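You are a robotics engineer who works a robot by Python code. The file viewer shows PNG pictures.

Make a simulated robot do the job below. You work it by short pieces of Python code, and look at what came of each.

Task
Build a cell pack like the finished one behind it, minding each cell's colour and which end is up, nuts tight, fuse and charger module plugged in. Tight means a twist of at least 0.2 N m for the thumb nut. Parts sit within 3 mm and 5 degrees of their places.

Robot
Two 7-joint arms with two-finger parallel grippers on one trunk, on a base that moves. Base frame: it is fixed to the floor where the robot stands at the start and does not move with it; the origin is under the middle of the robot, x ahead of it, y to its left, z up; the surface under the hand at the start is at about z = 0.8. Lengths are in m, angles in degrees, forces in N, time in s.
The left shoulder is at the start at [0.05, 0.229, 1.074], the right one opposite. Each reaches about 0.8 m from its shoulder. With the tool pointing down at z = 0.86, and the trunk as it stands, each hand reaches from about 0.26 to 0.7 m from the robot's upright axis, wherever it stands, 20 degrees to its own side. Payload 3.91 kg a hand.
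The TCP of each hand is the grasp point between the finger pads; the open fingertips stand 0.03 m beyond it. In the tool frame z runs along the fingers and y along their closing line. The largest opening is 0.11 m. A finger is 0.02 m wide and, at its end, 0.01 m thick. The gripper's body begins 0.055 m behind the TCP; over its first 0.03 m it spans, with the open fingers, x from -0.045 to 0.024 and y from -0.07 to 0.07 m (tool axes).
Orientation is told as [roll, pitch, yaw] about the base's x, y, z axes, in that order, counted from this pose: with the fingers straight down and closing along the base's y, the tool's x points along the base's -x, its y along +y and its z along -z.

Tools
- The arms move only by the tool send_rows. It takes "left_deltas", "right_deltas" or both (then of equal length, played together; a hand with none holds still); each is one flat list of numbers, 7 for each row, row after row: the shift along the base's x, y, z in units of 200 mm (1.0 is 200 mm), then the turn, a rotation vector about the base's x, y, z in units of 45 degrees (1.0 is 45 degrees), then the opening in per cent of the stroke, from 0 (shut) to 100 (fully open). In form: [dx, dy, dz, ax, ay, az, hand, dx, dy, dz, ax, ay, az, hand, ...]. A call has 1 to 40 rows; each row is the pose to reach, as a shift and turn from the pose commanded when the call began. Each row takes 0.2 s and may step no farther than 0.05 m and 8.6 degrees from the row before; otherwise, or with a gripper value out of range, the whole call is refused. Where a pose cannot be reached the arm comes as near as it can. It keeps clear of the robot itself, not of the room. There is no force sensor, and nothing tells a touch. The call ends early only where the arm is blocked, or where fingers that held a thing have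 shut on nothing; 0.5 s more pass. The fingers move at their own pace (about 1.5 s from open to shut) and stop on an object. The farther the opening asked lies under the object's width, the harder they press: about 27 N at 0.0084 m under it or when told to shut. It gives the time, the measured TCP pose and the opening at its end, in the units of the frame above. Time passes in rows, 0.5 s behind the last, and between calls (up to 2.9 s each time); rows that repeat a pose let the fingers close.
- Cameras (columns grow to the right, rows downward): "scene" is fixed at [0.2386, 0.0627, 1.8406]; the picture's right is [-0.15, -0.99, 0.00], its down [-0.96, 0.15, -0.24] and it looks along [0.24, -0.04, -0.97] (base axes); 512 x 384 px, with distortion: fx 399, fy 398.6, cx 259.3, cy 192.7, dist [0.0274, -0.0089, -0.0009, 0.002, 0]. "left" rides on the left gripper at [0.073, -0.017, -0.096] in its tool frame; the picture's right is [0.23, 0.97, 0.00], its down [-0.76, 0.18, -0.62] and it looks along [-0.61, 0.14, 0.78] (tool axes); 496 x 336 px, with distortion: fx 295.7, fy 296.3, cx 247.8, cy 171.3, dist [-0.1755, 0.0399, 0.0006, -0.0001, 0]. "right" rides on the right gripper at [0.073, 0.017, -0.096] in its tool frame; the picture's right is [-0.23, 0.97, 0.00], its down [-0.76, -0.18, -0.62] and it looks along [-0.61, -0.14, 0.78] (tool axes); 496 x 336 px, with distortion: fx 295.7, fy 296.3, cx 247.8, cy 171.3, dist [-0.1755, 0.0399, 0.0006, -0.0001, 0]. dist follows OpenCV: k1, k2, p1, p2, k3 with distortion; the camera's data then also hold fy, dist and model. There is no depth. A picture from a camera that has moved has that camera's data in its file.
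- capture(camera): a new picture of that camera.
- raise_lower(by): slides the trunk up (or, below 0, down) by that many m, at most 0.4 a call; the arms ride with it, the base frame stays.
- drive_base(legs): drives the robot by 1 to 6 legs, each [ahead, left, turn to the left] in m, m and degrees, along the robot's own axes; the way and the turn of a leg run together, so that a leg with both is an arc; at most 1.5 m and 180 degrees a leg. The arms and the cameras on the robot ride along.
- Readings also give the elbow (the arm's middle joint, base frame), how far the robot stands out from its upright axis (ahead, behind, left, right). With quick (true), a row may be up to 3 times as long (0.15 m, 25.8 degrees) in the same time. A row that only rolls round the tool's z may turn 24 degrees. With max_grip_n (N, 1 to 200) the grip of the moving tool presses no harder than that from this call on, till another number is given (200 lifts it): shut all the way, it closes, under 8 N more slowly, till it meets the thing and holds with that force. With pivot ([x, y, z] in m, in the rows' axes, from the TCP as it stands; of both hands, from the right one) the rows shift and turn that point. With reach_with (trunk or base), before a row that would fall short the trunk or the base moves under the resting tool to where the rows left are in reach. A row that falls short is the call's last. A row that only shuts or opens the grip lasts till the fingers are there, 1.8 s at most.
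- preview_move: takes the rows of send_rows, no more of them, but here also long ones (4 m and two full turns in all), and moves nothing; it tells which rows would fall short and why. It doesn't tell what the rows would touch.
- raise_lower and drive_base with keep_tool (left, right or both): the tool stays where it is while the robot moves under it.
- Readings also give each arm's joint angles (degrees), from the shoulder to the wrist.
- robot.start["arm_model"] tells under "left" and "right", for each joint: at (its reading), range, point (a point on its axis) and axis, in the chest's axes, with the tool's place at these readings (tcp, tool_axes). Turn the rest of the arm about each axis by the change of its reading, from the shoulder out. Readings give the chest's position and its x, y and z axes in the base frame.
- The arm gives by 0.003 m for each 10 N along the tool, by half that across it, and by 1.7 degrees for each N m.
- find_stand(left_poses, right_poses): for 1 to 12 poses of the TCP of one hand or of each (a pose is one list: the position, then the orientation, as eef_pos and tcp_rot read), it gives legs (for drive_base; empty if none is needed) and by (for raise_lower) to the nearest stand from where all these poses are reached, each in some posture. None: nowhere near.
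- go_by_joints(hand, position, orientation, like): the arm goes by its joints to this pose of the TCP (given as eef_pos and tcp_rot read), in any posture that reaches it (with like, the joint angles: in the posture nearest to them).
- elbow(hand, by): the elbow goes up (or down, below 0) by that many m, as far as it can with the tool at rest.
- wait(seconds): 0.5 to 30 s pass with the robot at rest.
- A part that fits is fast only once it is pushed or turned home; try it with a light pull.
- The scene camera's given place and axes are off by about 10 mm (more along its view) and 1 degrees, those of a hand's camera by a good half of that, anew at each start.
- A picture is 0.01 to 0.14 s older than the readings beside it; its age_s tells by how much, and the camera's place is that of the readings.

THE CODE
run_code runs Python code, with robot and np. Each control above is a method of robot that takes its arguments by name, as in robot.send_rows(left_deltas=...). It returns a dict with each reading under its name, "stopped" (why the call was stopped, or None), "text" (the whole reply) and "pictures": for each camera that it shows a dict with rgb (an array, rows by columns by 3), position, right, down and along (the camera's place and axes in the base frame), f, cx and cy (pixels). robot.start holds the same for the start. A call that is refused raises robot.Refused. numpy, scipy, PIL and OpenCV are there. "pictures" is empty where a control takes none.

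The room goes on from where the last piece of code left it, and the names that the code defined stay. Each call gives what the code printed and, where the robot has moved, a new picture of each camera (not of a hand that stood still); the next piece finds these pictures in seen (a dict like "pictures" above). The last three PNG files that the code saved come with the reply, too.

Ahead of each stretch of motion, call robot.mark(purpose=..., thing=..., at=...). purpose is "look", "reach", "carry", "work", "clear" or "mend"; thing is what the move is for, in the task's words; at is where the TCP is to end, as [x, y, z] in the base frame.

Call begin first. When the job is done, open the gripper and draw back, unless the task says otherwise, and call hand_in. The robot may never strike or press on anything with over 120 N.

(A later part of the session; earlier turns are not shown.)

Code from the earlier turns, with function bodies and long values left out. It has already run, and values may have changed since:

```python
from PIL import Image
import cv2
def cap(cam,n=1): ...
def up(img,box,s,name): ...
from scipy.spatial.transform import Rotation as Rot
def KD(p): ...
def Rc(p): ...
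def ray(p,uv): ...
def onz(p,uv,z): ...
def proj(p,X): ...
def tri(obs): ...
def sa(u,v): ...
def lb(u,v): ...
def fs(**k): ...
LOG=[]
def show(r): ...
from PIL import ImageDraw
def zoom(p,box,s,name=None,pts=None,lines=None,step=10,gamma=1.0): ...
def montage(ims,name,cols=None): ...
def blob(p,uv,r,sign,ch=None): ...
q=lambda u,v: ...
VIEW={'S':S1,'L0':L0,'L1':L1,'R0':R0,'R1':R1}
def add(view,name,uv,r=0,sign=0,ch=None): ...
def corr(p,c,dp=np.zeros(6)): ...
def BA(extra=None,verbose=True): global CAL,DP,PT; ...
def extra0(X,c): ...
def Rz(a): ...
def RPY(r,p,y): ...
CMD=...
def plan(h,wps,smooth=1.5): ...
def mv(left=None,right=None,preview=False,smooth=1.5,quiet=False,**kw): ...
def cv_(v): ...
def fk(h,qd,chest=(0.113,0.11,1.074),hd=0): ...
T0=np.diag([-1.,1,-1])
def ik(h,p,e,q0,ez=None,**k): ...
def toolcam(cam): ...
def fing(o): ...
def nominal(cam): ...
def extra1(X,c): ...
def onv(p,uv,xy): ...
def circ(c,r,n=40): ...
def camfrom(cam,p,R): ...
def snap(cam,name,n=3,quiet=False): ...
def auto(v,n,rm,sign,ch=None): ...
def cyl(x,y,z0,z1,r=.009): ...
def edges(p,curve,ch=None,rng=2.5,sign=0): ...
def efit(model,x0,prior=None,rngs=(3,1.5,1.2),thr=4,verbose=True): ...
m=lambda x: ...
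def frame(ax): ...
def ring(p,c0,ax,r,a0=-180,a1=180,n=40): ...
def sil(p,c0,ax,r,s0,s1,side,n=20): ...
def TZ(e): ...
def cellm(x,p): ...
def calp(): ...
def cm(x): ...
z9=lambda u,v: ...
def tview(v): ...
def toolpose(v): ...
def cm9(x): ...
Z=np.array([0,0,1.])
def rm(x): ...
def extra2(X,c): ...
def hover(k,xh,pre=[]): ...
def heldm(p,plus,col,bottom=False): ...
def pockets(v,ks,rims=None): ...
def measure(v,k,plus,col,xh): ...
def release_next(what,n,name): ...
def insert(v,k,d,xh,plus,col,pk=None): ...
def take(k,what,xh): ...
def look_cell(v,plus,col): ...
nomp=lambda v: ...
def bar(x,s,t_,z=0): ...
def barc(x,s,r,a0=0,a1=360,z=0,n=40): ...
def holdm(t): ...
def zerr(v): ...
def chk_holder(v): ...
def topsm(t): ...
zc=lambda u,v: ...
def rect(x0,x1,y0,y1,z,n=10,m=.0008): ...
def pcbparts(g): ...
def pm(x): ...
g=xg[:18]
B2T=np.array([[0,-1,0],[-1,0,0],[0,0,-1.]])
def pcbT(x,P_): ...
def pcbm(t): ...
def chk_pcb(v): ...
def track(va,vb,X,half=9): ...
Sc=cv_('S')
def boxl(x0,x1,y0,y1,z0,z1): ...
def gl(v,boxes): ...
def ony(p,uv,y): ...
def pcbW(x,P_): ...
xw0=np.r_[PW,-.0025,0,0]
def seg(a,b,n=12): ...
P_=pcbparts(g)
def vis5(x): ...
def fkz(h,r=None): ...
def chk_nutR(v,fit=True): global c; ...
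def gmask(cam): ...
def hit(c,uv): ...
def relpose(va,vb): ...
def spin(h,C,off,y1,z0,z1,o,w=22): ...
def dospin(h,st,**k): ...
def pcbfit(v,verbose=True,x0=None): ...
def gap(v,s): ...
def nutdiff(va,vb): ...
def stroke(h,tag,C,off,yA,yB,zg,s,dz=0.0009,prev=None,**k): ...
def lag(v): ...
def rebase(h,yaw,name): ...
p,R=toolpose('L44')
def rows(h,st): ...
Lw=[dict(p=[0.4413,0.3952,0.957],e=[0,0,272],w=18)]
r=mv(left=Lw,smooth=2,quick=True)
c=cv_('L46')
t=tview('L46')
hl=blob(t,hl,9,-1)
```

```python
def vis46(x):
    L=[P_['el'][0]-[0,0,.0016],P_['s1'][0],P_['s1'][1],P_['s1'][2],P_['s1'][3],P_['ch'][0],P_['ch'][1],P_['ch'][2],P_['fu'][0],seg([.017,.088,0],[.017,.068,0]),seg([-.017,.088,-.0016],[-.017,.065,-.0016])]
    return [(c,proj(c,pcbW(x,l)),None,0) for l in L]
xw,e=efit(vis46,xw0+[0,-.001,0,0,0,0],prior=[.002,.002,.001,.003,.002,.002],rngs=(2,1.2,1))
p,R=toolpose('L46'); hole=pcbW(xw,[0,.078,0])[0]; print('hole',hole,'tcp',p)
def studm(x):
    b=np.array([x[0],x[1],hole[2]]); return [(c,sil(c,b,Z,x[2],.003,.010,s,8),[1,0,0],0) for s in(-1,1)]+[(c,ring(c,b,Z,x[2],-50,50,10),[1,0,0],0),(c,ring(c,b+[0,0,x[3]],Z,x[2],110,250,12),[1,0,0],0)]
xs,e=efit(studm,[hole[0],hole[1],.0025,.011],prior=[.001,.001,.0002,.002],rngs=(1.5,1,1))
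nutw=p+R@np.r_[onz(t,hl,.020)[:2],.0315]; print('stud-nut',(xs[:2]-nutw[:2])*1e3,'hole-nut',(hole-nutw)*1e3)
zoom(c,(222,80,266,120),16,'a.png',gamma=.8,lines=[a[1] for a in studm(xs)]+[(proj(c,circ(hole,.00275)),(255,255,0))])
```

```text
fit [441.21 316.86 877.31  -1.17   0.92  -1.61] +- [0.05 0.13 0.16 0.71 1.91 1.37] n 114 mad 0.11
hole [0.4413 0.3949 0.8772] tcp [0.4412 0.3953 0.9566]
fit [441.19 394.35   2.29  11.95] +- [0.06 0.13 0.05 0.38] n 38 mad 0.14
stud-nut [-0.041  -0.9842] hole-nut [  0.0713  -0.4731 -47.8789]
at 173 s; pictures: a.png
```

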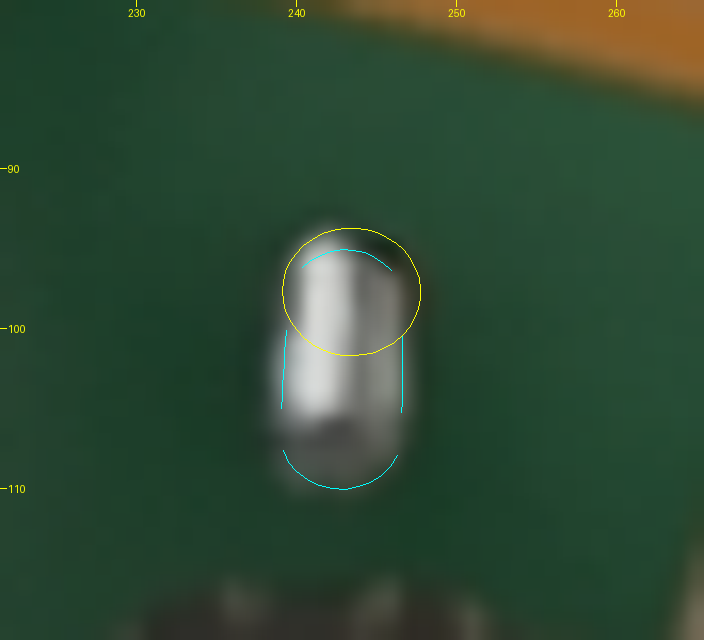

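```python
mv(left=[dict(p=[0.4413,0.3945,0.93],v=.015),dict(z=0.9225,v=.008)],smooth=1.5)
snap('left','L47',3); d=relpose('L46','L47')
nut47=p+d[:3]+Rot.from_rotvec(d[3:]).apply(R@np.array([-.0001,0,.0315])); dd=np.array([0.44125,0.3946])-nut47[:2]; print('left to go',dd*1e3); assert np.abs(dd).max()<.0015
mv(left=[dict(d=[dd[0],dd[1],-0.002],n=1),dict(z=0.9115,v=0.0035)],smooth=1)
snap('left','L48',3); relpose('L47','L48')
montage([zoom(VIEW[v],(200,85,290,180),6,gamma=.55) for v in('L47','L48')],'a.png',2)
```

```text
left 5 rows t 174.4 cmd [0.4413 0.3945 0.9225] err mm [-0.6  1.3 -1.5] rot [0.0, 0.1, -88.1] open 0.0243 q [127.9, 71.5, -124.0, 130.4, -80.0, 84.6, 146.6] trunk [-0.295, 0.208]
L47 cam-cmd [ 1.4  4.2 -1.7] tcp-cmd [-0.6  1.3 -1.5] rot [ 0.17 -0.07 -0.17] [ 0.1  0.  -0.1]
L46 -> L47 moved mm [  0.95   1.02 -33.64] deg [0.05 0.37 0.04] cmd [  0.   -0.7 -34.5] [0. 0. 0.] n 38 mad 0.26
left to go [-0.6838 -1.7558]
Traceback (most recent call last):
  File "code74", line 4, in <module>
    nut47=p+d[:3]+Rot.from_rotvec(d[3:]).apply(R@np.array([-.0001,0,.0315])); dd=np.array([0.44125,0.3946])-nut47[:2]; print('left to go',dd*1e3); assert np.abs(dd).max()<.0015
                                                                                                                                                          ^^^^^^^^^^^^^^^^^^^^^^
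AssertionError
at 174 s; pictures: scene, left
```

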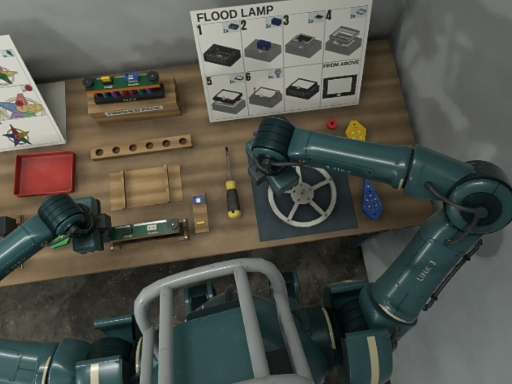

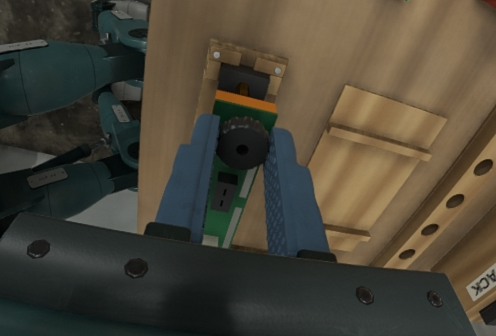

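```python
c=cv_('L47')
def vis47(x):
    L=[P_['el'][0]-[0,0,.0016],P_['s1'][2],P_['s2'][0],seg([g[0],.028,0],[g[0],.04,0]),seg([g[1],.028,0],[g[1],.04,0]),seg([g[0],.016,0],[g[0],-.02,0]),seg([g[1],.016,0],[g[1],-.02,0])]+P_['fu']+[P_['ch'][2],seg([.017,.088,0],[.017,.078,0]),seg([-.017,.088,-.0016],[-.017,.080,-.0016])]
    return [(c,proj(c,pcbW(x,l)),None,0) for l in L]
xw7,e=efit(vis47,xw+[0,.0005,0,0,0,0],prior=[.002,.002,.001,.002,.002,.002],rngs=(2.5,1.2,1))
p,R=toolpose('L47'); hole=pcbW(xw7,[0,.078,0])[0]; dd=hole-(p+R@np.array([-.0001,0,.0315])); print('hole-nut',dd*1e3)
zoom(c,(190,80,300,255),5.5,'a.png',gamma=.7,lines=[a[1] for a in vis47(xw7)])
```

```text
fit [441.15 317.01 876.7   -1.26   1.01  -0.54] +- [0.04 0.12 0.12 0.69 1.77 1.45] n 152 mad 0.12
hole-nut [ -0.3169  -1.0878 -13.3903]
at 174 s; pictures: a.png
```

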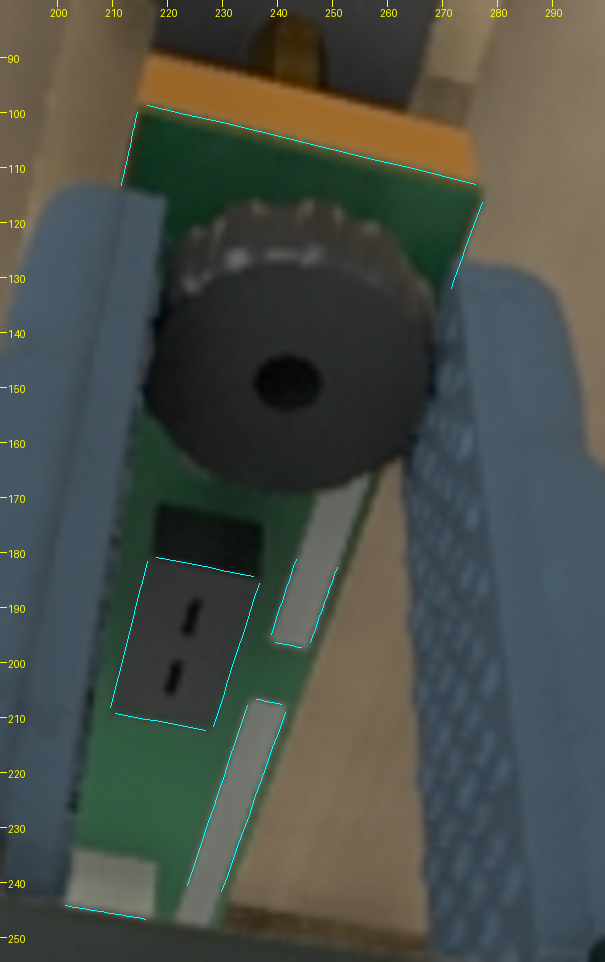

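```python
mv(left=[dict(d=[-0.0004,-0.00135,-0.0003],n=1),dict(z=0.9115,v=0.0035)],smooth=0.7)
snap('left','L48',3); relpose('L47','L48')
montage([zoom(VIEW[v],(200,85,290,180),6,gamma=.55) for v in('L47','L48')],'a.png',2)
```

```text
left 5 rows t 175.8 cmd [0.4409 0.3931 0.9115] err mm [ 0.  -0.   0.6] rot [0.0, 0.1, -88.1] open 0.0243 q [126.3, 71.2, -124.6, 130.8, -81.5, 83.1, 147.2] trunk [-0.295, 0.208]
L48 cam-cmd [ 0.1  1.2 -1. ] tcp-cmd [ 0.  -0.   0.6] rot [ 0.24 -0.02 -0.22] [ 0.1  0.  -0.1]
L47 -> L48 moved mm [-0.28 -2.36 -9.49] deg [ 0.05  0.24 -0.09] cmd [ -0.4   -1.35 -11.  ] [0. 0. 0.] n 37 mad 0.14
at 176 s; pictures: scene, left, a.png
```

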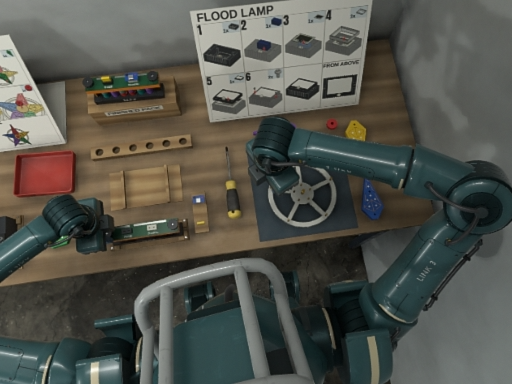

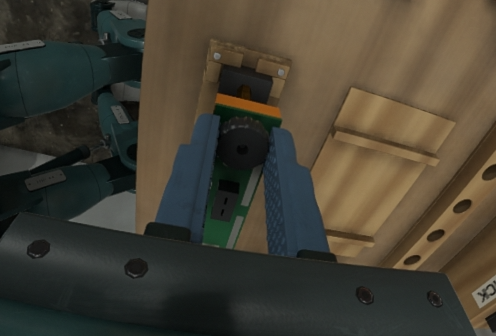

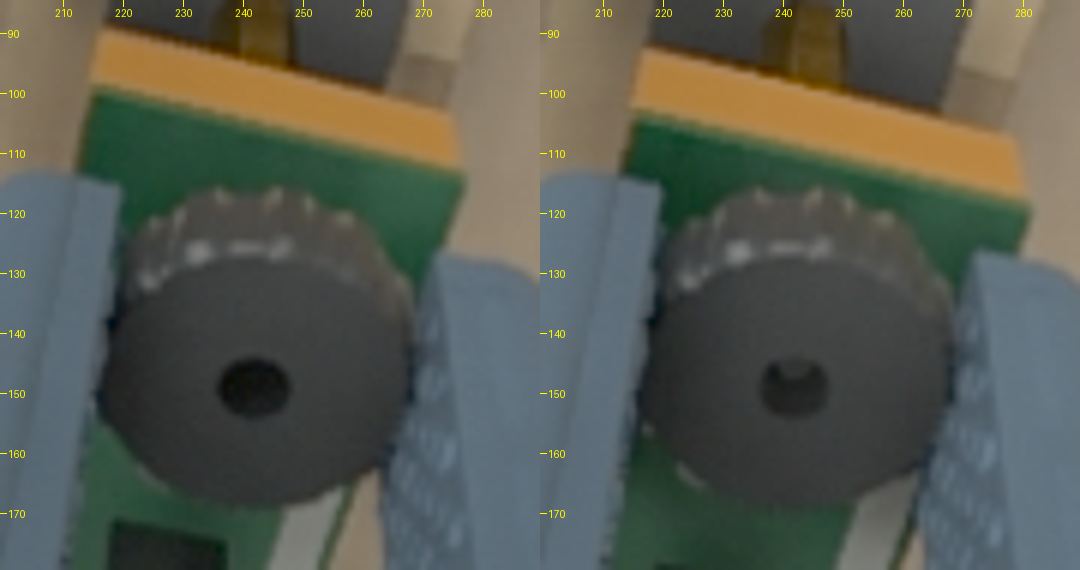

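```python
robot.mark(purpose='work',thing='thumb nut on the left stud',at=[0.441,0.394,0.908])
CL=np.array([0.4410,0.3938])
dospin('left',spin('left',CL,0,-38,0.9108,0.9101,0)); snap('left','Ls1b',2,quiet=True); last='Ls1b'; print('lag',lag(last),LOG[-1]["left joints allow a turn about the tool's z of"])
def stroke(h,tag,C,off,yA,yB,zg,s,dz=0.0007,prev=None,op=0.031):
    T=h[0].upper(); p=CMD[h]['p']; e=CMD[h]['e']
    r=mv(**{h:np.array([[*p,*e,op]])},quiet=True); assert 0.0285<r[h+'_opening']<0.0345
    if prev: snap(h,T+tag+'o',2,quiet=True); relpose(prev,T+tag+'o')
    dospin(h,spin(h,C,off,yA,zg,zg,op))
    r=mv(**{h:np.array([[*CMD[h]['p'],*CMD[h]['e'],0.0]])}); assert 0.021<r[h+'_opening']<0.027
    snap(h,T+tag+'a',2,quiet=True)
    dospin(h,spin(h,C,off,yB,zg-.0003,zg-.0003-dz,0))
    snap(h,T+tag+'b',2,quiet=True); return T+tag+'b'
zg=0.9115; ims=[zoom(VIEW[v],(200,100,285,180),5,gamma=.55) for v in('L48','Ls1b')]
last=stroke('left','s2',CL,0,272,-38,zg,1,prev=last); print('lag',lag(last))
ims+=[zoom(VIEW[last[:-1]+u],(200,100,285,180),5,gamma=.55) for u in 'ab']; montage(ims,'a.png',2)
```

```text
left 16 rows t 179.4 cmd [0.441  0.3938 0.9101] err mm [0.2 0.1 1.1] rot [0.0, -0.2, -38.2] open 0.0243 q [118.2, 72.8, -115.6, 130.7, -83.0, 85.7, -162.7] trunk [-0.295, 0.208]
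lag -0.2992176226954383 [10.0, -330.0]
Ls1b -> Ls2o moved mm [-0.09  0.55 -1.53] deg [0.02 0.01 0.37] cmd [0. 0. 0.] [0. 0. 0.] n 78 mad 0.06
left 16 rows t 183.9 cmd [0.441  0.3938 0.9115] err mm [ 0.5 -0.4 -2. ] rot [0.0, 0.1, -87.6] open 0.0315 q [125.8, 71.4, -124.2, 130.7, -81.8, 83.1, 147.5] trunk [-0.295, 0.208]
left 1 rows t 184.5 cmd [0.441  0.3938 0.9115] err mm [ 0.3 -0.5 -1.9] rot [0.0, 0.1, -87.6] open 0.0251 q [125.8, 71.4, -124.2, 130.7, -81.8, 83.1, 147.5] trunk [-0.295, 0.208]
left 16 rows t 188.1 cmd [0.441  0.3938 0.9105] err mm [-0.6  0.1 -0.4] rot [0.0, 0.2, -38.1] open 0.025 q [118.0, 72.7, -115.7, 130.6, -83.0, 85.9, -162.6] trunk [-0.295, 0.208]
lag -0.1963993168383017
at 188 s; pictures: scene, left, a.png
```

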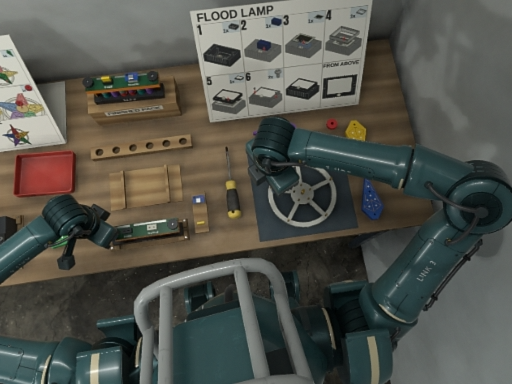

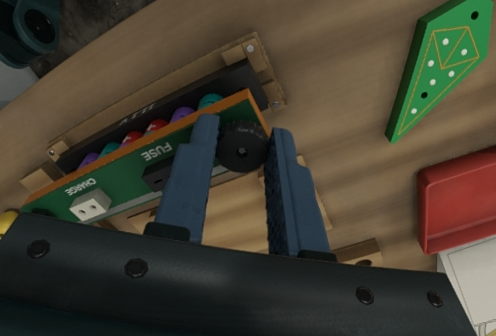

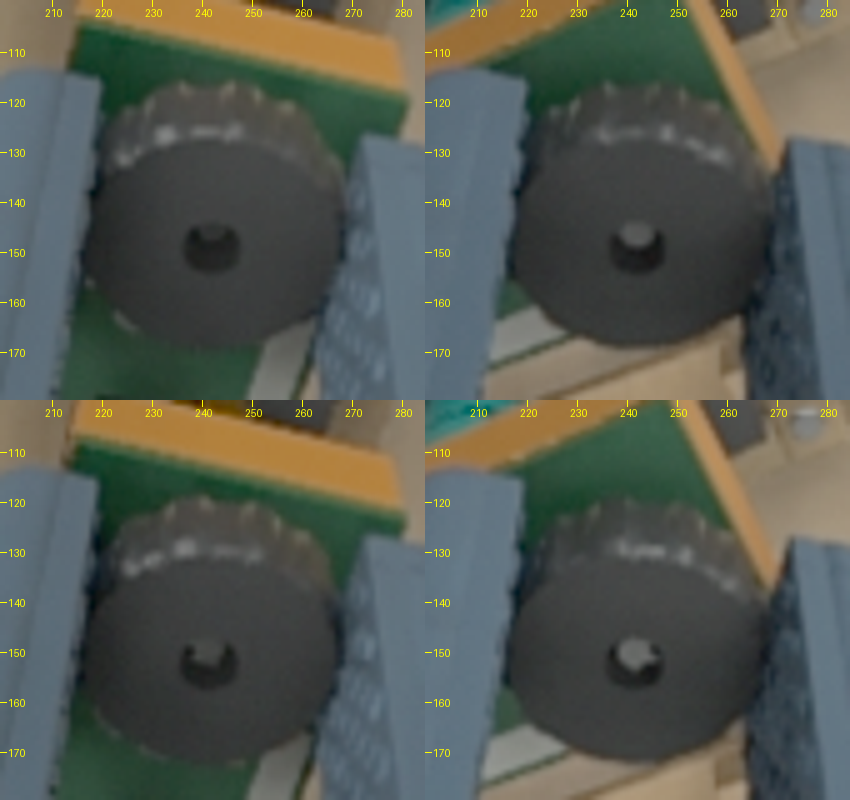

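```python
ims=[]
for k,zg,yB in((3,0.9115,-38),(4,0.9108,-38),(5,0.9101,-18)):
    last=stroke('left','s%d'%k,CL,0,276,yB,zg,1,prev=last)
    oa,ob=[VIEW[last[:-1]+u]['read']['left_opening'] for u in 'ab']; print('lag',lag(last),oa,ob)
    ims+=[zoom(VIEW[last[:-1]+u],(200,100,285,180),5,gamma=.55) for u in 'ab']
    if lag(last)>0.3 or abs(oa-ob)>0.0003: break
montage(ims,'a.png',2)
```

```text
Ls2b -> Ls3o moved mm [ 1.86 -0.36  0.29] deg [0.03 0.26 0.33] cmd [0. 0. 0.] [0. 0. 0.] n 84 mad 0.14
left 16 rows t 192.2 cmd [0.441  0.3938 0.9115] err mm [ 0.2  0.1 -1.6] rot [0.2, 0.0, -84.0] open 0.0308 q [125.4, 71.5, -123.9, 130.9, -82.1, 83.1, 151.5] trunk [-0.295, 0.208]
left 1 rows t 192.7 cmd [0.441  0.3938 0.9115] err mm [ 0.   0.1 -1.6] rot [0.2, 0.0, -83.9] open 0.0245 q [125.4, 71.5, -123.9, 130.9, -82.2, 83.1, 151.6] trunk [-0.295, 0.208]
left 16 rows t 196.3 cmd [0.441  0.3938 0.9105] err mm [-1.   0.6 -1.5] rot [0.0, 0.1, -38.3] open 0.0243 q [118.5, 72.7, -116.2, 130.7, -83.0, 85.6, -162.6] trunk [-0.295, 0.208]
lag -0.29610559388272784 0.0245 0.0243
Ls3b -> Ls4o moved mm [-0.01  0.   -0.04] deg [ 0.    0.01 -0.16] cmd [0. 0. 0.] [0. 0. 0.] n 86 mad 0.06
left 16 rows t 200.4 cmd [0.441  0.3938 0.9108] err mm [ 1.2  0.2 -1. ] rot [0.1, 0.0, -83.5] open 0.0316 q [125.7, 71.4, -124.2, 130.6, -81.8, 83.1, 151.6] trunk [-0.295, 0.208]
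left 1 rows t 200.9 cmd [0.441  0.3938 0.9108] err mm [ 0.9  0.1 -1. ] rot [0.0, 0.0, -84.1] open 0.0249 q [125.7, 71.4, -124.2, 130.7, -81.8, 83.1, 151.2] trunk [-0.295, 0.208]
left 16 rows t 204.5 cmd [0.441  0.3938 0.9098] err mm [ 2.1  1.4 -1.2] rot [-0.1, 0.2, -38.2] open 0.0249 q [118.0, 72.6, -115.8, 130.5, -83.0, 85.8, -162.7] trunk [-0.295, 0.208]
lag -0.27573214103497345 0.0249 0.0249
Ls4b -> Ls5o moved mm [ 0.51 -0.02 -0.35] deg [-0.01  0.17  0.41] cmd [0. 0. 0.] [0. 0. 0.] n 83 mad 0.10
left 16 rows t 208.8 cmd [0.441  0.3938 0.9101] err mm [ 1.7  1.4 -1.9] rot [-0.2, 0.1, -83.6] open 0.0307 q [125.3, 71.4, -123.9, 130.7, -81.8, 83.3, 151.6] trunk [-0.295, 0.208]
left 1 rows t 209.3 cmd [0.441  0.3938 0.9101] err mm [ 1.7  1.5 -1.9] rot [-0.2, 0.1, -84.0] open 0.0248 q [125.2, 71.4, -123.9, 130.6, -81.8, 83.3, 151.2] trunk [-0.295, 0.208]
left 15 rows t 212.7 cmd [0.441  0.3938 0.9091] err mm [-0.8 -0.1 -0.1] rot [-0.1, 0.0, -17.4] open 0.0247 q [119.7, 72.6, -118.0, 130.8, -83.1, 84.8, -141.8] trunk [-0.295, 0.208]
lag 0.550734098031415 0.0248 0.0247
at 213 s; pictures: scene, left, a.png
```

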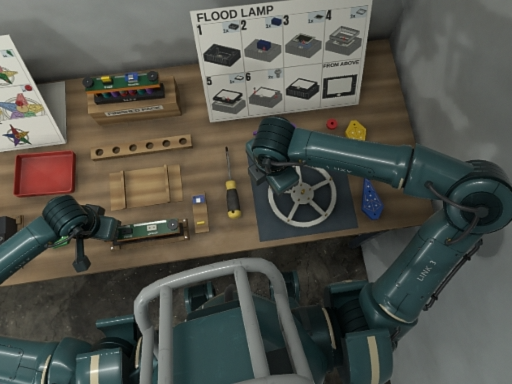

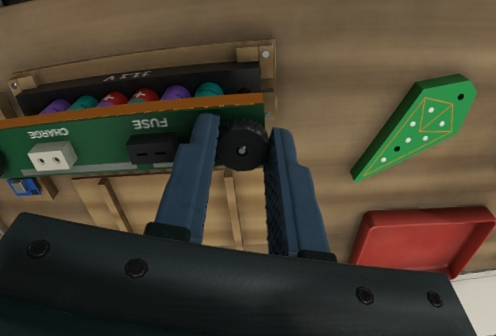

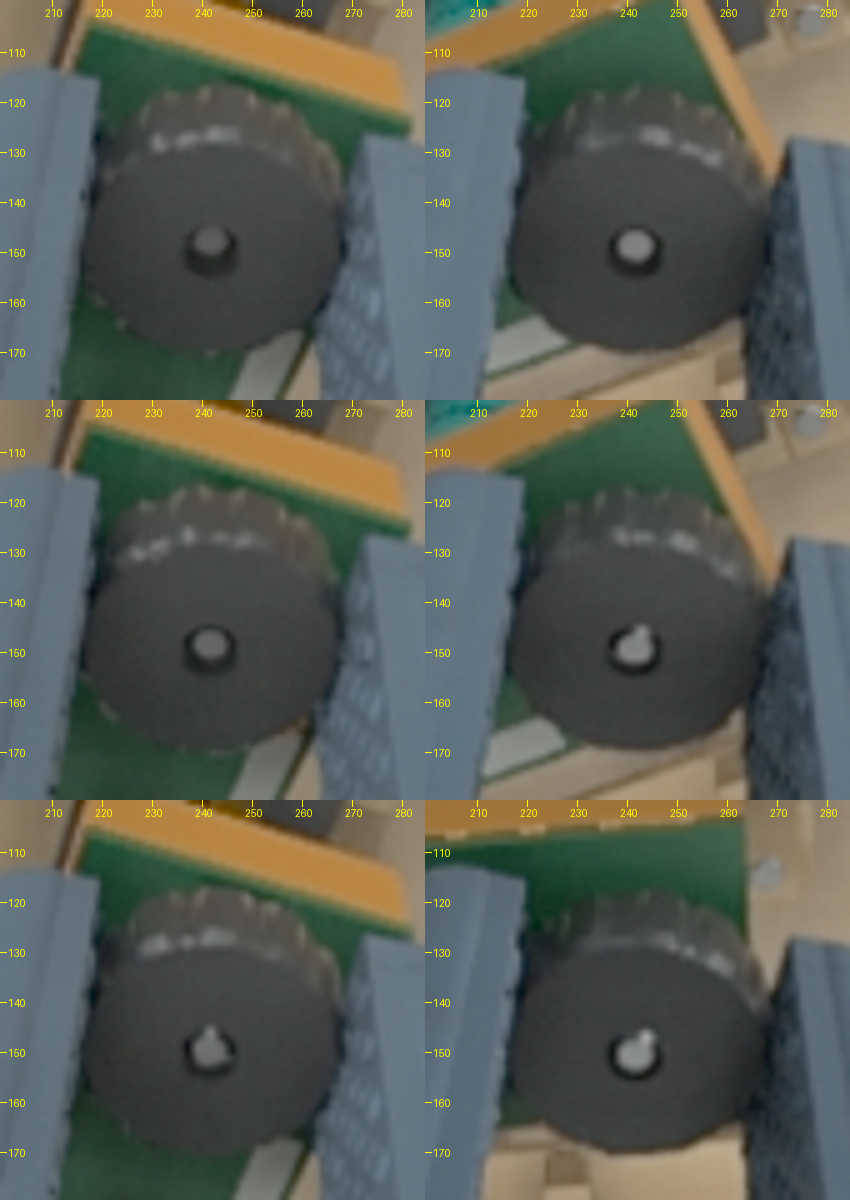

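```python
mv(left=[dict(yaw=-26,w=4)],smooth=1); snap('left','Lt2',3,quiet=True); print('lag',lag('Lt2'))
assert lag('Lt2')>0.3
robot.mark(purpose='clear',thing='thumb nut on the left stud',at=[0.441,0.394,0.95])
mv(left=np.array([[*CMD['left']['p'],*CMD['left']['e'],0.031]])); snap('left','Lt3',3,quiet=True); print('lag',lag('Lt3')); relpose('Lt2','Lt3')
FU=np.array([0.455,0.178,0.826]); MO=np.array([0.516,0.178,0.826]); ims=[]
for X in(FU,MO):
    for v in('R10','R5','L0','R0') if X is FU else('R5','L0','L21','Lt3'):
        u=proj(cv_(v),X)[0].round(); ims.append(zoom(VIEW[v],(u[0]-30,u[1]-30,u[0]+30,u[1]+30),5.5,gamma=.7,pts=proj(cv_(v),X)))
montage(ims,'a.png',4)
zoom(VIEW['L42'],(345,185,415,245),10,'b.png',gamma=.7)
```

```text
left 3 rows t 213.5 cmd [0.441  0.3938 0.9091] err mm [-1.   0.  -0.1] rot [-0.1, 0.1, -25.4] open 0.0249 q [119.1, 72.7, -117.3, 130.8, -83.2, 85.1, -150.0] trunk [-0.295, 0.208]
lag 0.501423150971609
left 1 rows t 214.0 cmd [0.441  0.3938 0.9091] err mm [-1.  0.  0.] rot [-0.1, -0.1, -26.0] open 0.0305 q [119.1, 72.7, -117.3, 130.8, -83.2, 85.1, -150.5] trunk [-0.295, 0.208]
lag -0.0653359006534891
Lt2 -> Lt3 moved mm [0.   0.04 0.03] deg [-0.01 -0.01 -0.57] cmd [0. 0. 0.] [0. 0. 0.] n 101 mad 0.06
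at 214 s; pictures: scene, left, a.png, b.png
```

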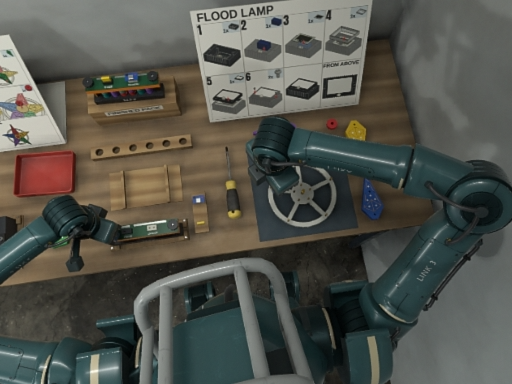

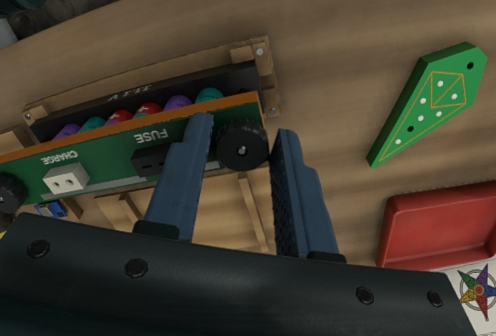

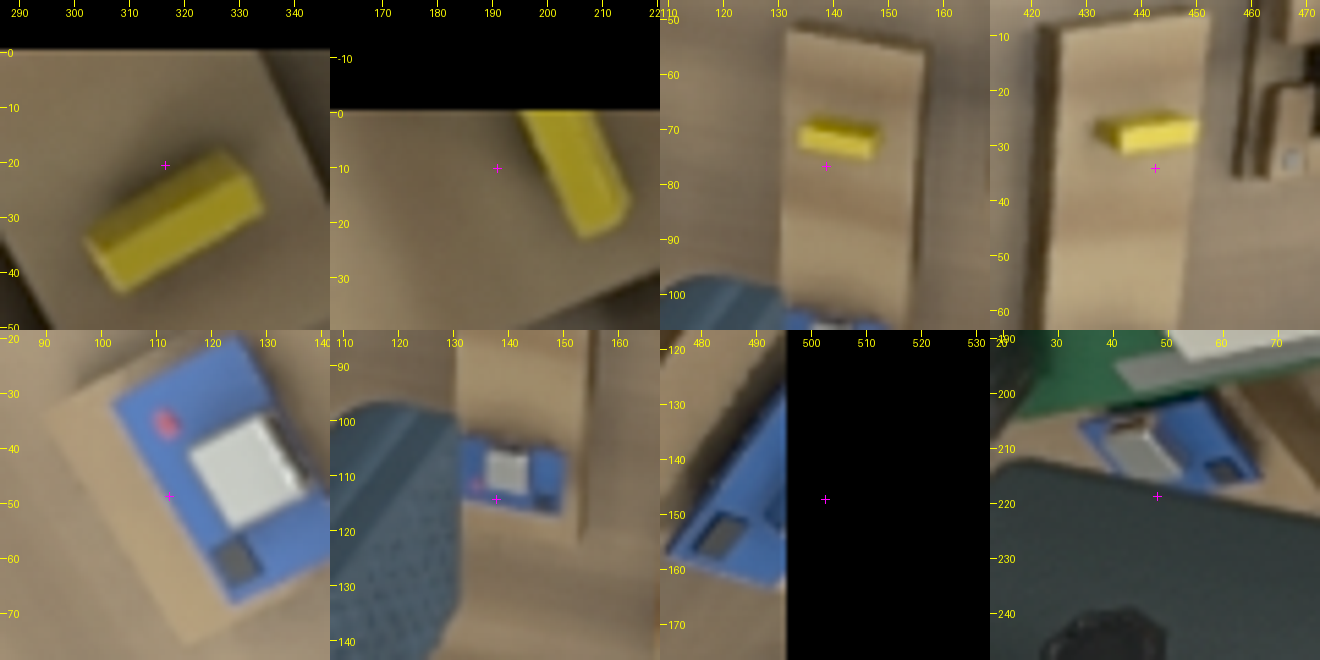

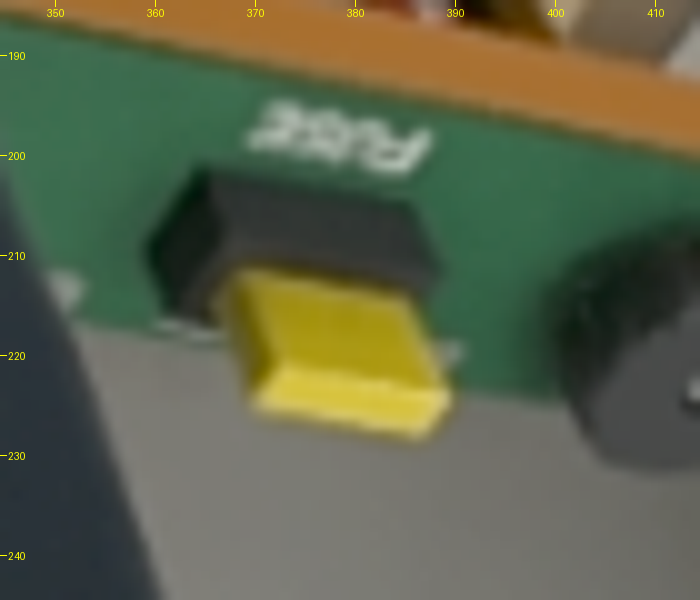

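```python
def unwrap(v):
    t=tview(v); h=blob(t,proj(t,[0,0,.0195])[0],4.5,1); X=onz(t,h,.0195); A=np.radians(np.arange(-85,65.01,.15)); Zs=np.arange(-.002,.0135,.0001)
    P3=np.stack([X[0]+.0123*np.cos(A)[None]+0*Zs[:,None],X[1]+.0123*np.sin(A)[None]+0*Zs[:,None],.02+Zs[:,None]+0*A[None]],-1)
    uv=proj(t,P3.reshape(-1,3)).reshape(len(Zs),len(A),2).astype(np.float32); im=cv2.remap(t['f32'].astype(np.float32),uv[...,0],uv[...,1],cv2.INTER_CUBIC)
    im=Image.fromarray(np.clip(im*3,0,255).astype(np.uint8)); d=ImageDraw.Draw(im); d.text((2,2),v+' %.4f'%VIEW[v]['read'][('left' if v[0]=='L' else 'right')+'_opening'],fill=(255,255,0))
    for a in range(0,150,10): d.line([(a/.15,148),(a/.15,155)],fill=(255,255,0))
    return im
montage([unwrap(v) for v in('Ls4a','Ls4b','Ls5a','Ls5b','Lt2','Lt3')],'a.png',1)
montage([unwrap(v) for v in('Rs4a','Rs4b','Rs5a','Rs5b','Rt1','Rt2')],'b.png',1)
```

```text
at 214 s; pictures: a.png, b.png
```

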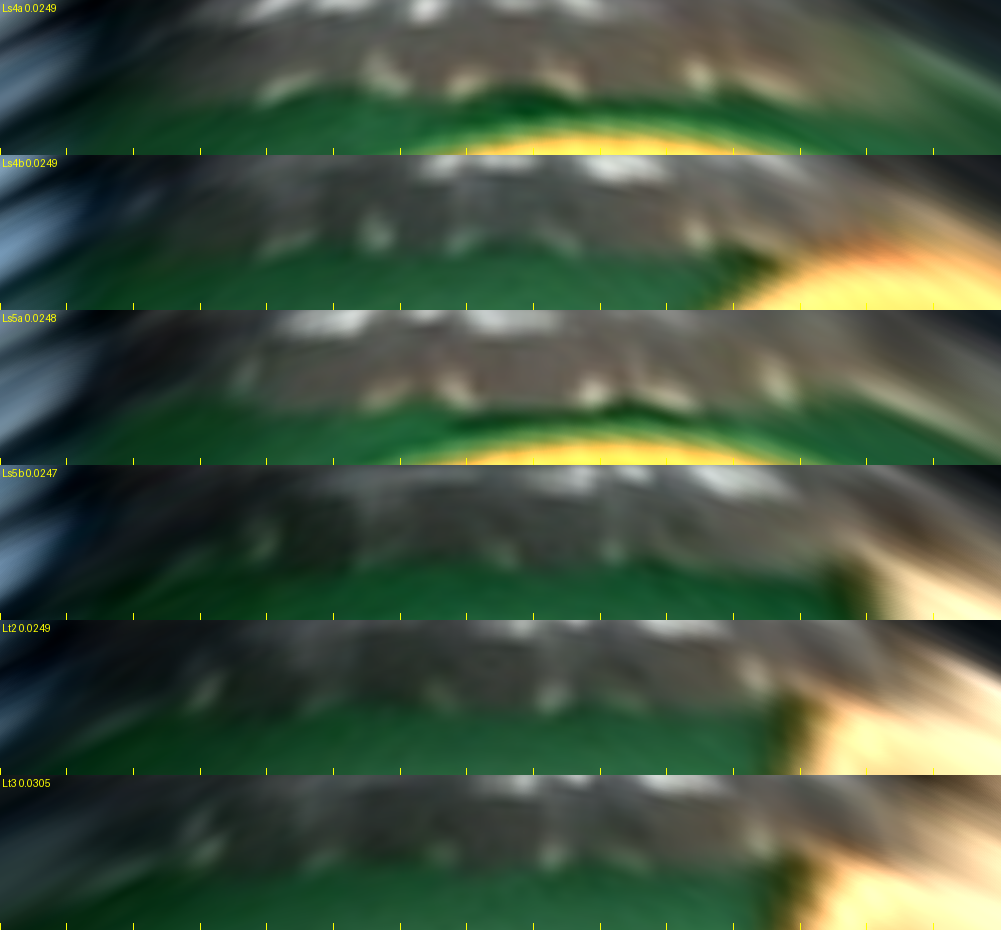

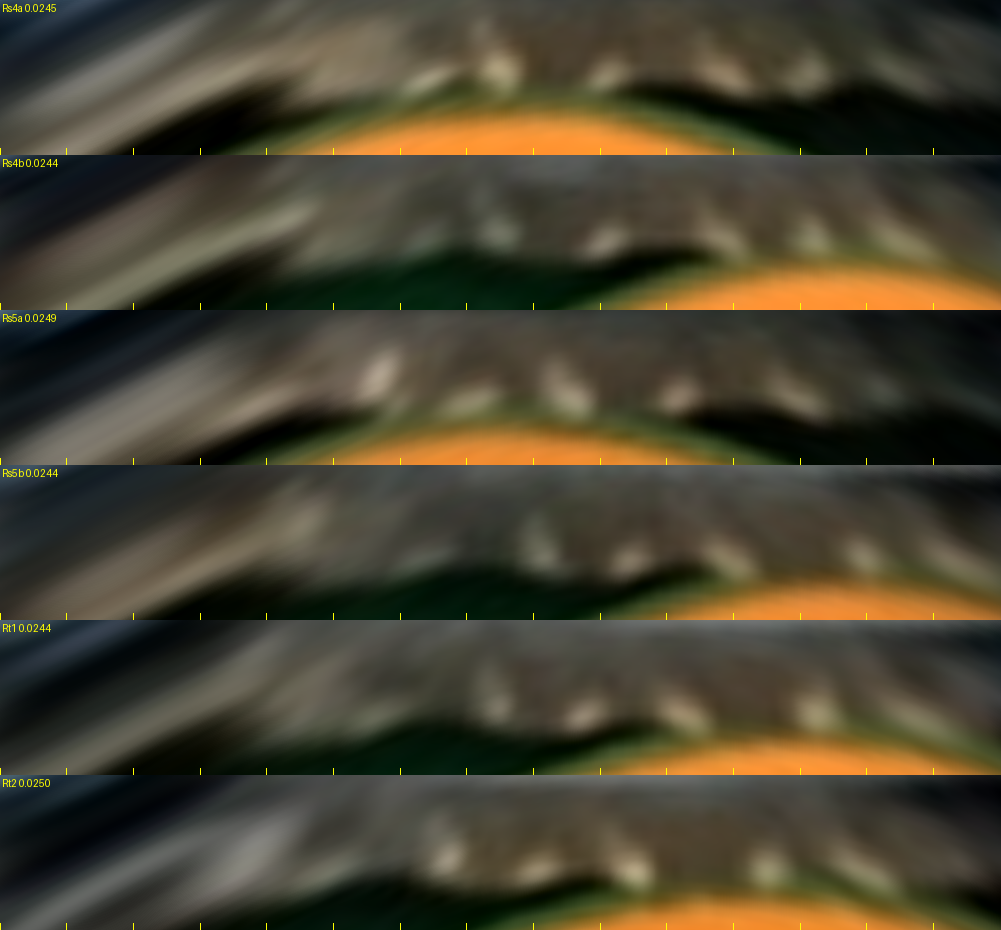

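```python
F=tri([(cv_('R10'),(320,33)),(cv_('L0'),(140.5,72.7)),(cv_('R0'),(443,28.5)),(Sc,(200.1,222))]); print('fuse',F)
FU=F[0]; c=cv_('R10'); print([onz(c,u_,FU[2]) for u_ in((305.5,37.3),(308.7,43.8),(334.5,28.8),(331.3,22.3))])
A_=onz(c,(331.3,22.3),FU[2]); print('bottom',onv(c,(327,17.2),A_[:2]))
print('mod',tri([(cv_('R5'),(124,68.5)),(cv_('L0'),(149.5,117)),(cv_('L21'),(473.3,157.3)),(cv_('Lt3'),(67.5,215.5))]))
print('rack',tri([(cv_('R5'),(247.8,17.5)),(cv_('L0'),(156.5,56)),(cv_('R10'),(308,69.5))]))
assert abs(FU[2]-.83)<.01 and abs(FU[0]-.449)<.005
robot.mark(purpose='reach',thing='fuse',at=[float(FU[0]),float(FU[1]),float(FU[2]+.022)])
Lw=[dict(z=0.94,v=.02),dict(p=[0.445,0.36,0.955],yaw=-5,v=.03,w=14),dict(p=[FU[0],FU[1]+.012,0.95],yaw=86,o=0.024,v=.03,w=14),dict(p=[FU[0],FU[1],0.925],yaw=90,v=.022),dict(z=0.885,v=.018)]
r=mv(left=Lw,preview=True,smooth=2); assert 'every row' in r['text']
mv(left=Lw,smooth=2,quick=True); snap('left','L50',4); c=cv_('L50')
zoom(c,(110,40,300,160),6,'a.png',gamma=.8,pts=proj(c,FU))
```

```text
fuse (array([0.4482, 0.1796, 0.8254]), [array([-0.9, -1.8]), array([-0.3, -0.3]), array([1., 0.]), array([0.2, 0.3])])
[array([0.4493, 0.1886, 0.8254]), array([0.4446, 0.1887, 0.8254]), array([0.4447, 0.1706, 0.8254]), array([0.4493, 0.1706, 0.8254])]
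bottom [0.4495 0.1699 0.8123]
mod (array([0.5219, 0.1944, 0.8174]), [array([-1.6,  0.1]), array([ 0.2, -0. ]), array([0.6, 0.5]), array([ 0.1, -1. ])])
rack (array([0.4246, 0.1977, 0.8129]), [array([-0.5, -0.2]), array([-0.4, -0.2]), array([-1. ,  0.5])])
16 every row is in reach
left 16 rows t 217.6 cmd [0.4482 0.1796 0.885 ] err mm [ 0.3  0.5 -1.3] rot [0.2, 0.0, 89.9] open 0.0246 q [119.3, 23.0, -120.5, 121.4, -73.9, 61.9, -3.3] trunk [-0.295, 0.208]
L50 cam-cmd [ 1.7  1.  -1.3] tcp-cmd [ 0.3  0.5 -1.3] rot [-0.02  0.2  -0.14] [ 0.   0.2 -0.1]
at 218 s; pictures: scene, left, a.png
```

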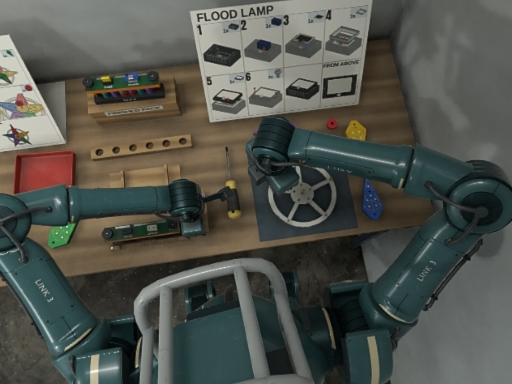

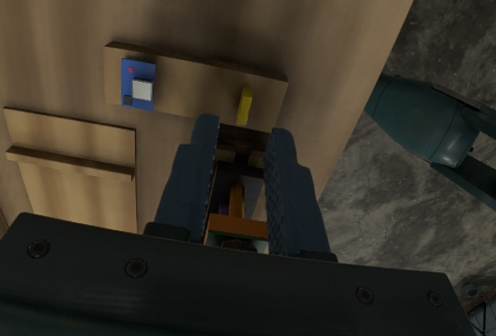

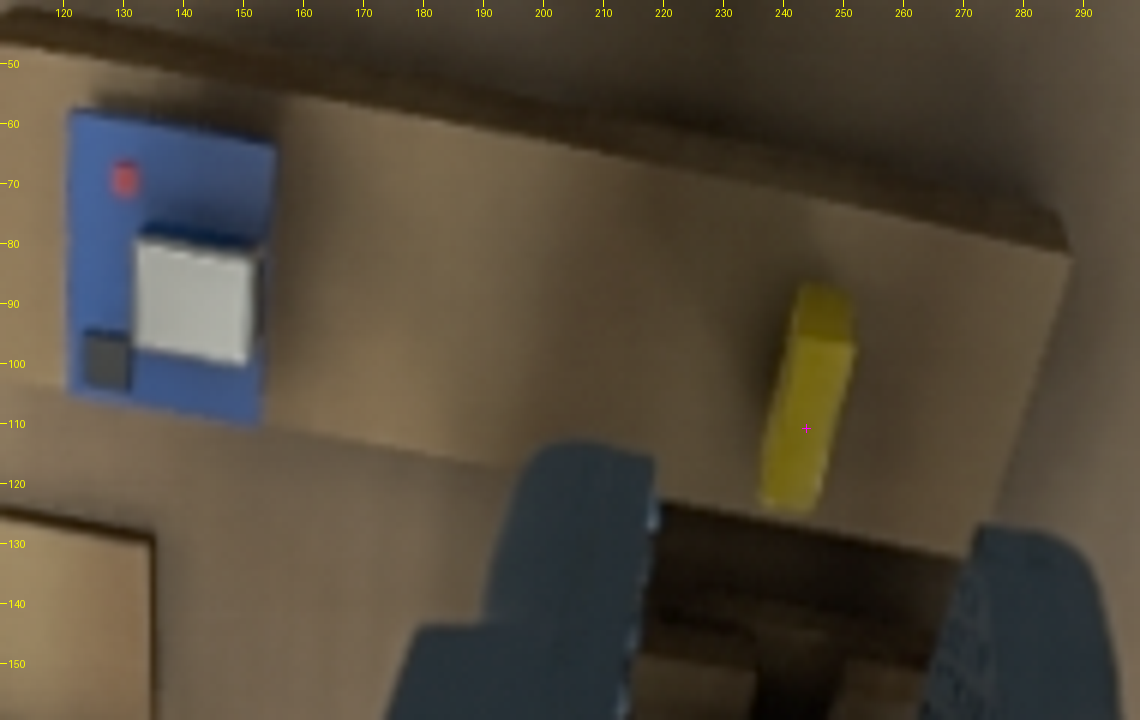

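```python
YB=[.5,.5,-1]
def fusem(x):
    R=Rz(np.degrees(x[3])).as_matrix(); L=rect(-x[4],x[4],-x[5],x[5],0,n=10,m=.0007)+[rect(-x[4],x[4],-x[5],x[5],-x[6],n=8,m=.0007)[0]]
    return [(c,proj(c,x[:3]+l@R.T),YB,0) for l in L]
xf,e=efit(fusem,[.4482,.1794,.8258,0,.0025,.0094,.0135],prior=[.002,.002,.0005,.03,.0004,.0004,.002],rngs=(2,1.2,1),thr=2)
p,R=toolpose('L50'); tg=CMD['left']['p']+np.r_[xf[:2]-p[:2],0]; tg[2]=0.8465; print(tg); assert abs(xf[3])<.05
mv(left=[dict(p=tg+[0,0,.015],v=.016,o=.018),dict(p=tg,v=.009)])
snap('left','L51'); r=mv(left=[dict(o=0.0)],smooth=0.5); snap('left','L52',quiet=True); assert 0.002<r['left_opening']<0.0065
robot.mark(purpose='carry',thing='fuse, into its socket',at=[0.4412,0.349,0.919])
hv=np.array([0.4405,0.3483,0.932])
mv(left=[dict(z=0.862,v=.008),dict(z=0.925,v=.025),dict(p=[0.446,0.20,0.95],v=.025),dict(p=hv+[0,-.012,.018],v=.03),dict(p=hv+[0,0,.008],v=.015),dict(p=hv,v=.01)],smooth=2)
snap('left','L53',5)
montage([zoom(VIEW[v],(205,85,285,185),5.3,gamma=.6) for v in('L51','L52','L53')],'a.png')
```

```text
fit [448.56 179.36 825.79   0.46   2.84   9.25  12.55] +- [0.07 0.25 0.49 8.26 0.05 0.06 0.26] n 48 mad 0.11
[0.448  0.1789 0.8465]
left 5 rows t 218.8 cmd [0.448  0.1789 0.8465] err mm [ 0.5 -0.6 -1. ] rot [0.2, 0.0, 89.9] open 0.0197 q [115.7, 20.6, -124.5, 120.9, -79.3, 57.4, -0.6] trunk [-0.295, 0.208]
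L51 cam-cmd [ 2.4  1.3 -1.1] tcp-cmd [ 0.5 -0.6 -1. ] rot [ 0.    0.23 -0.15] [ 0.   0.2 -0.1]
left 1 rows t 219.6 cmd [0.448  0.1789 0.8465] err mm [ 0.6 -0.6 -1. ] rot [0.2, 0.0, 89.9] open 0.0042 q [115.7, 20.6, -124.5, 120.9, -79.4, 57.4, -0.6] trunk [-0.295, 0.208]
left 15 rows t 222.9 cmd [0.4405 0.3483 0.932 ] err mm [-1.2  1.2 -2.1] rot [0.1, 0.1, 89.9] open 0.0042 q [128.9, 61.6, -123.7, 131.4, -75.6, 79.8, -27.1] trunk [-0.295, 0.208]
L53 cam-cmd [-0.1  2.7 -1.4] tcp-cmd [-1.2  1.2 -2.1] rot [-0.15  0.09 -0.03] [-0.1  0.1 -0.1]
at 223 s; pictures: scene, left, a.png
```

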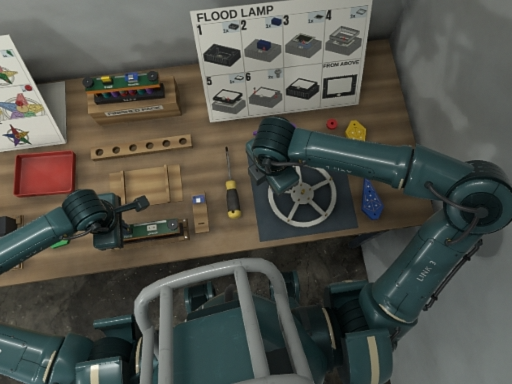

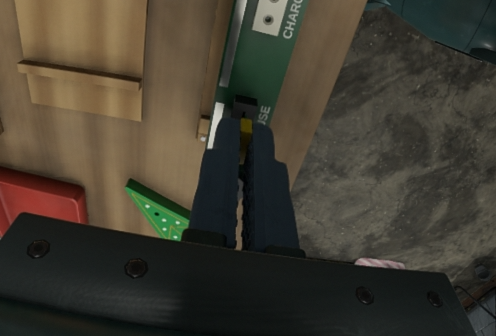

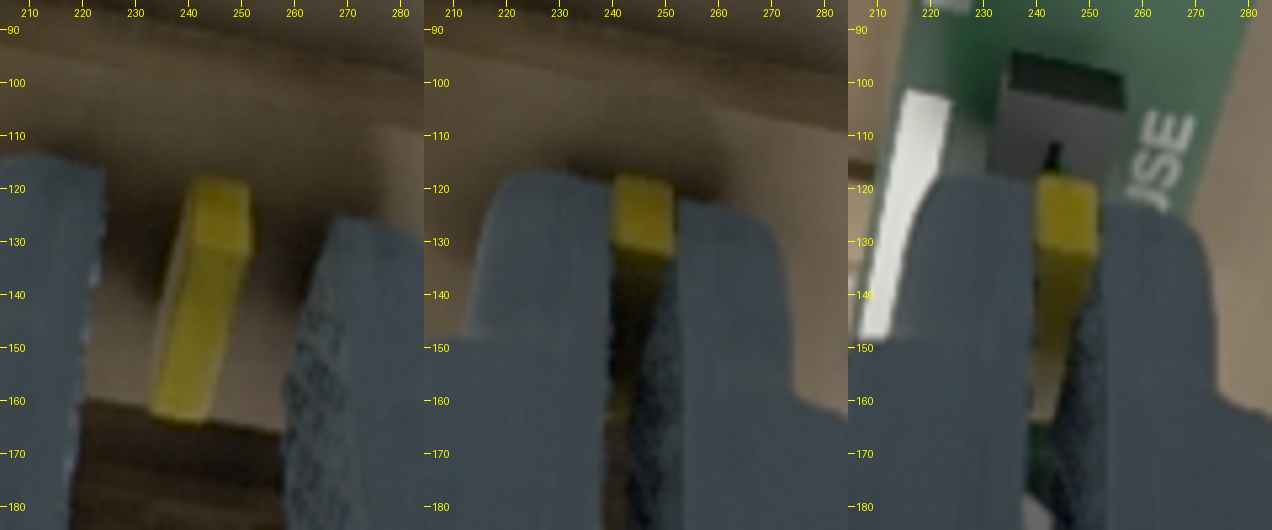

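```python
def fuseT(t,sel):
    def m(x):
        R=Rot.from_euler('z',x[3]).as_matrix(); T_=rect(-x[4],x[4],-x[5],x[5],0,n=10,m=.0007); B=rect(-x[4],x[4],-x[5],x[5],-x[6],n=8,m=.0007)
        L=T_+[B[0],seg([-x[4],-x[5],-.002],[-x[4],-x[5],-x[6]+.002],8),seg([x[4],-x[5],-.002],[x[4],-x[5],-x[6]+.002],8),B[1]]
        return [(t,proj(t,x[:3]+L[i]@B2T.T@R.T),None if i==0 else YB,0) for i in sel]
    return m
m1=fuseT(tview('L51'),[0,2,3,4,5,7]); xf1,e=efit(m1,[0,0,.020,0,.0026,.0094,.0128],prior=[.002,.002,.0005,.02,.0003,.0003,.001],rngs=(2,1.2,1),thr=1.5)
m2=fuseT(tview('L53'),[0,2,4,5,6]); xf2,e=efit(m2,xf1*[1,0,1,0,1,1,1],prior=[.001,.002,.0002,.002,.0001,.00005,.00005],rngs=(2,1.2,1),thr=1.5)
def visF(c):
    L=[seg([g[0],-.028,0],[g[0],.016,0],20),seg([g[1],-.028,0],[g[1],.016,0],20),P_['s1'][2],P_['s2'][0],seg([g[0],.028,0],[g[0],.032,0],5),seg([g[1],.028,0],[g[1],.04,0]),P_['ch'][1][4:],P_['ch'][2],P_['ch'][3][:6],P_['fu'][0],P_['fu'][0]-[0,0,g[15]],seg(P_['fu'][1][0],P_['fu'][1][1],4),seg(P_['fu'][3][-1],P_['fu'][3][-2],4)]
    return lambda x:[(c,proj(c,pcbW(x,l)),None,0) for l in L]
def fusechk(v,x0):
    c=cv_(v); m=visF(c); x,e=efit(m,x0,prior=[.002,.002,.002,.004,.002,.002],rngs=(3,1.2,1),thr=3)
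    m2=fuseT(tview(v),[0,2,4,5,6]); xf,e=efit(m2,xf2,prior=[.0002,.002,.001,.002,.0001,.00005,.00005],rngs=(2,1.2,1),thr=1.5)
    p,R=toolpose(v); so=pcbW(x,[-.0001,.0321,g[15]])[0]; fb=p+R@(xf2[:3]+[0,0,xf2[6]]); d=so-fb
    print('socket top - fuse body bottom mm',(d*1e3).round(2),'yaw diff',np.degrees(x[3])-(Rot.from_matrix(R@T0).as_euler('xyz',degrees=True)[2]-90))
    montage([zoom(c,(205,0,305,170),5.5,gamma=.6,lines=[a[1] for a in m(x)+m2(xf)]),zoom(c,(226,90,266,140),16,gamma=.5)],'a.png'); return d,x
d,xw3=fusechk('L53',xw7)
montage([zoom(VIEW['L51'],(222,105,266,170),12,gamma=.6,lines=[a[1] for a in m1(xf1)]),zoom(VIEW['L53'],(222,105,266,170),12,gamma=.6,lines=[a[1] for a in m2(xf2)])],'b.png')
```

```text
fit [ 0.42  0.65 20.09 -0.17  1.85  9.26 12.38] +- [0.32 0.08 0.49 5.93 0.05 0.06 0.16] n 54 mad 0.13
fit [ 0.4   0.52 19.96 -0.    1.97  9.31 12.41] +- [0.13 0.12 0.19 2.   0.1  0.04 0.05] n 40 mad 0.16
fit [440.77 317.8  876.45  -8.89   1.18  -0.26] +- [0.02 0.09 0.23 0.95 1.88 1.81] n 123 mad 0.10
fit [ 0.48  0.29 19.8  -0.05  2.16  9.33 12.42] +- [0.17 0.12 0.28 2.   0.09 0.04 0.05] n 40 mad 0.16
socket top - fuse body bottom mm [  1.44   0.9  -12.75] yaw diff -0.45711632845730366
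at 223 s; pictures: a.png, b.png
```

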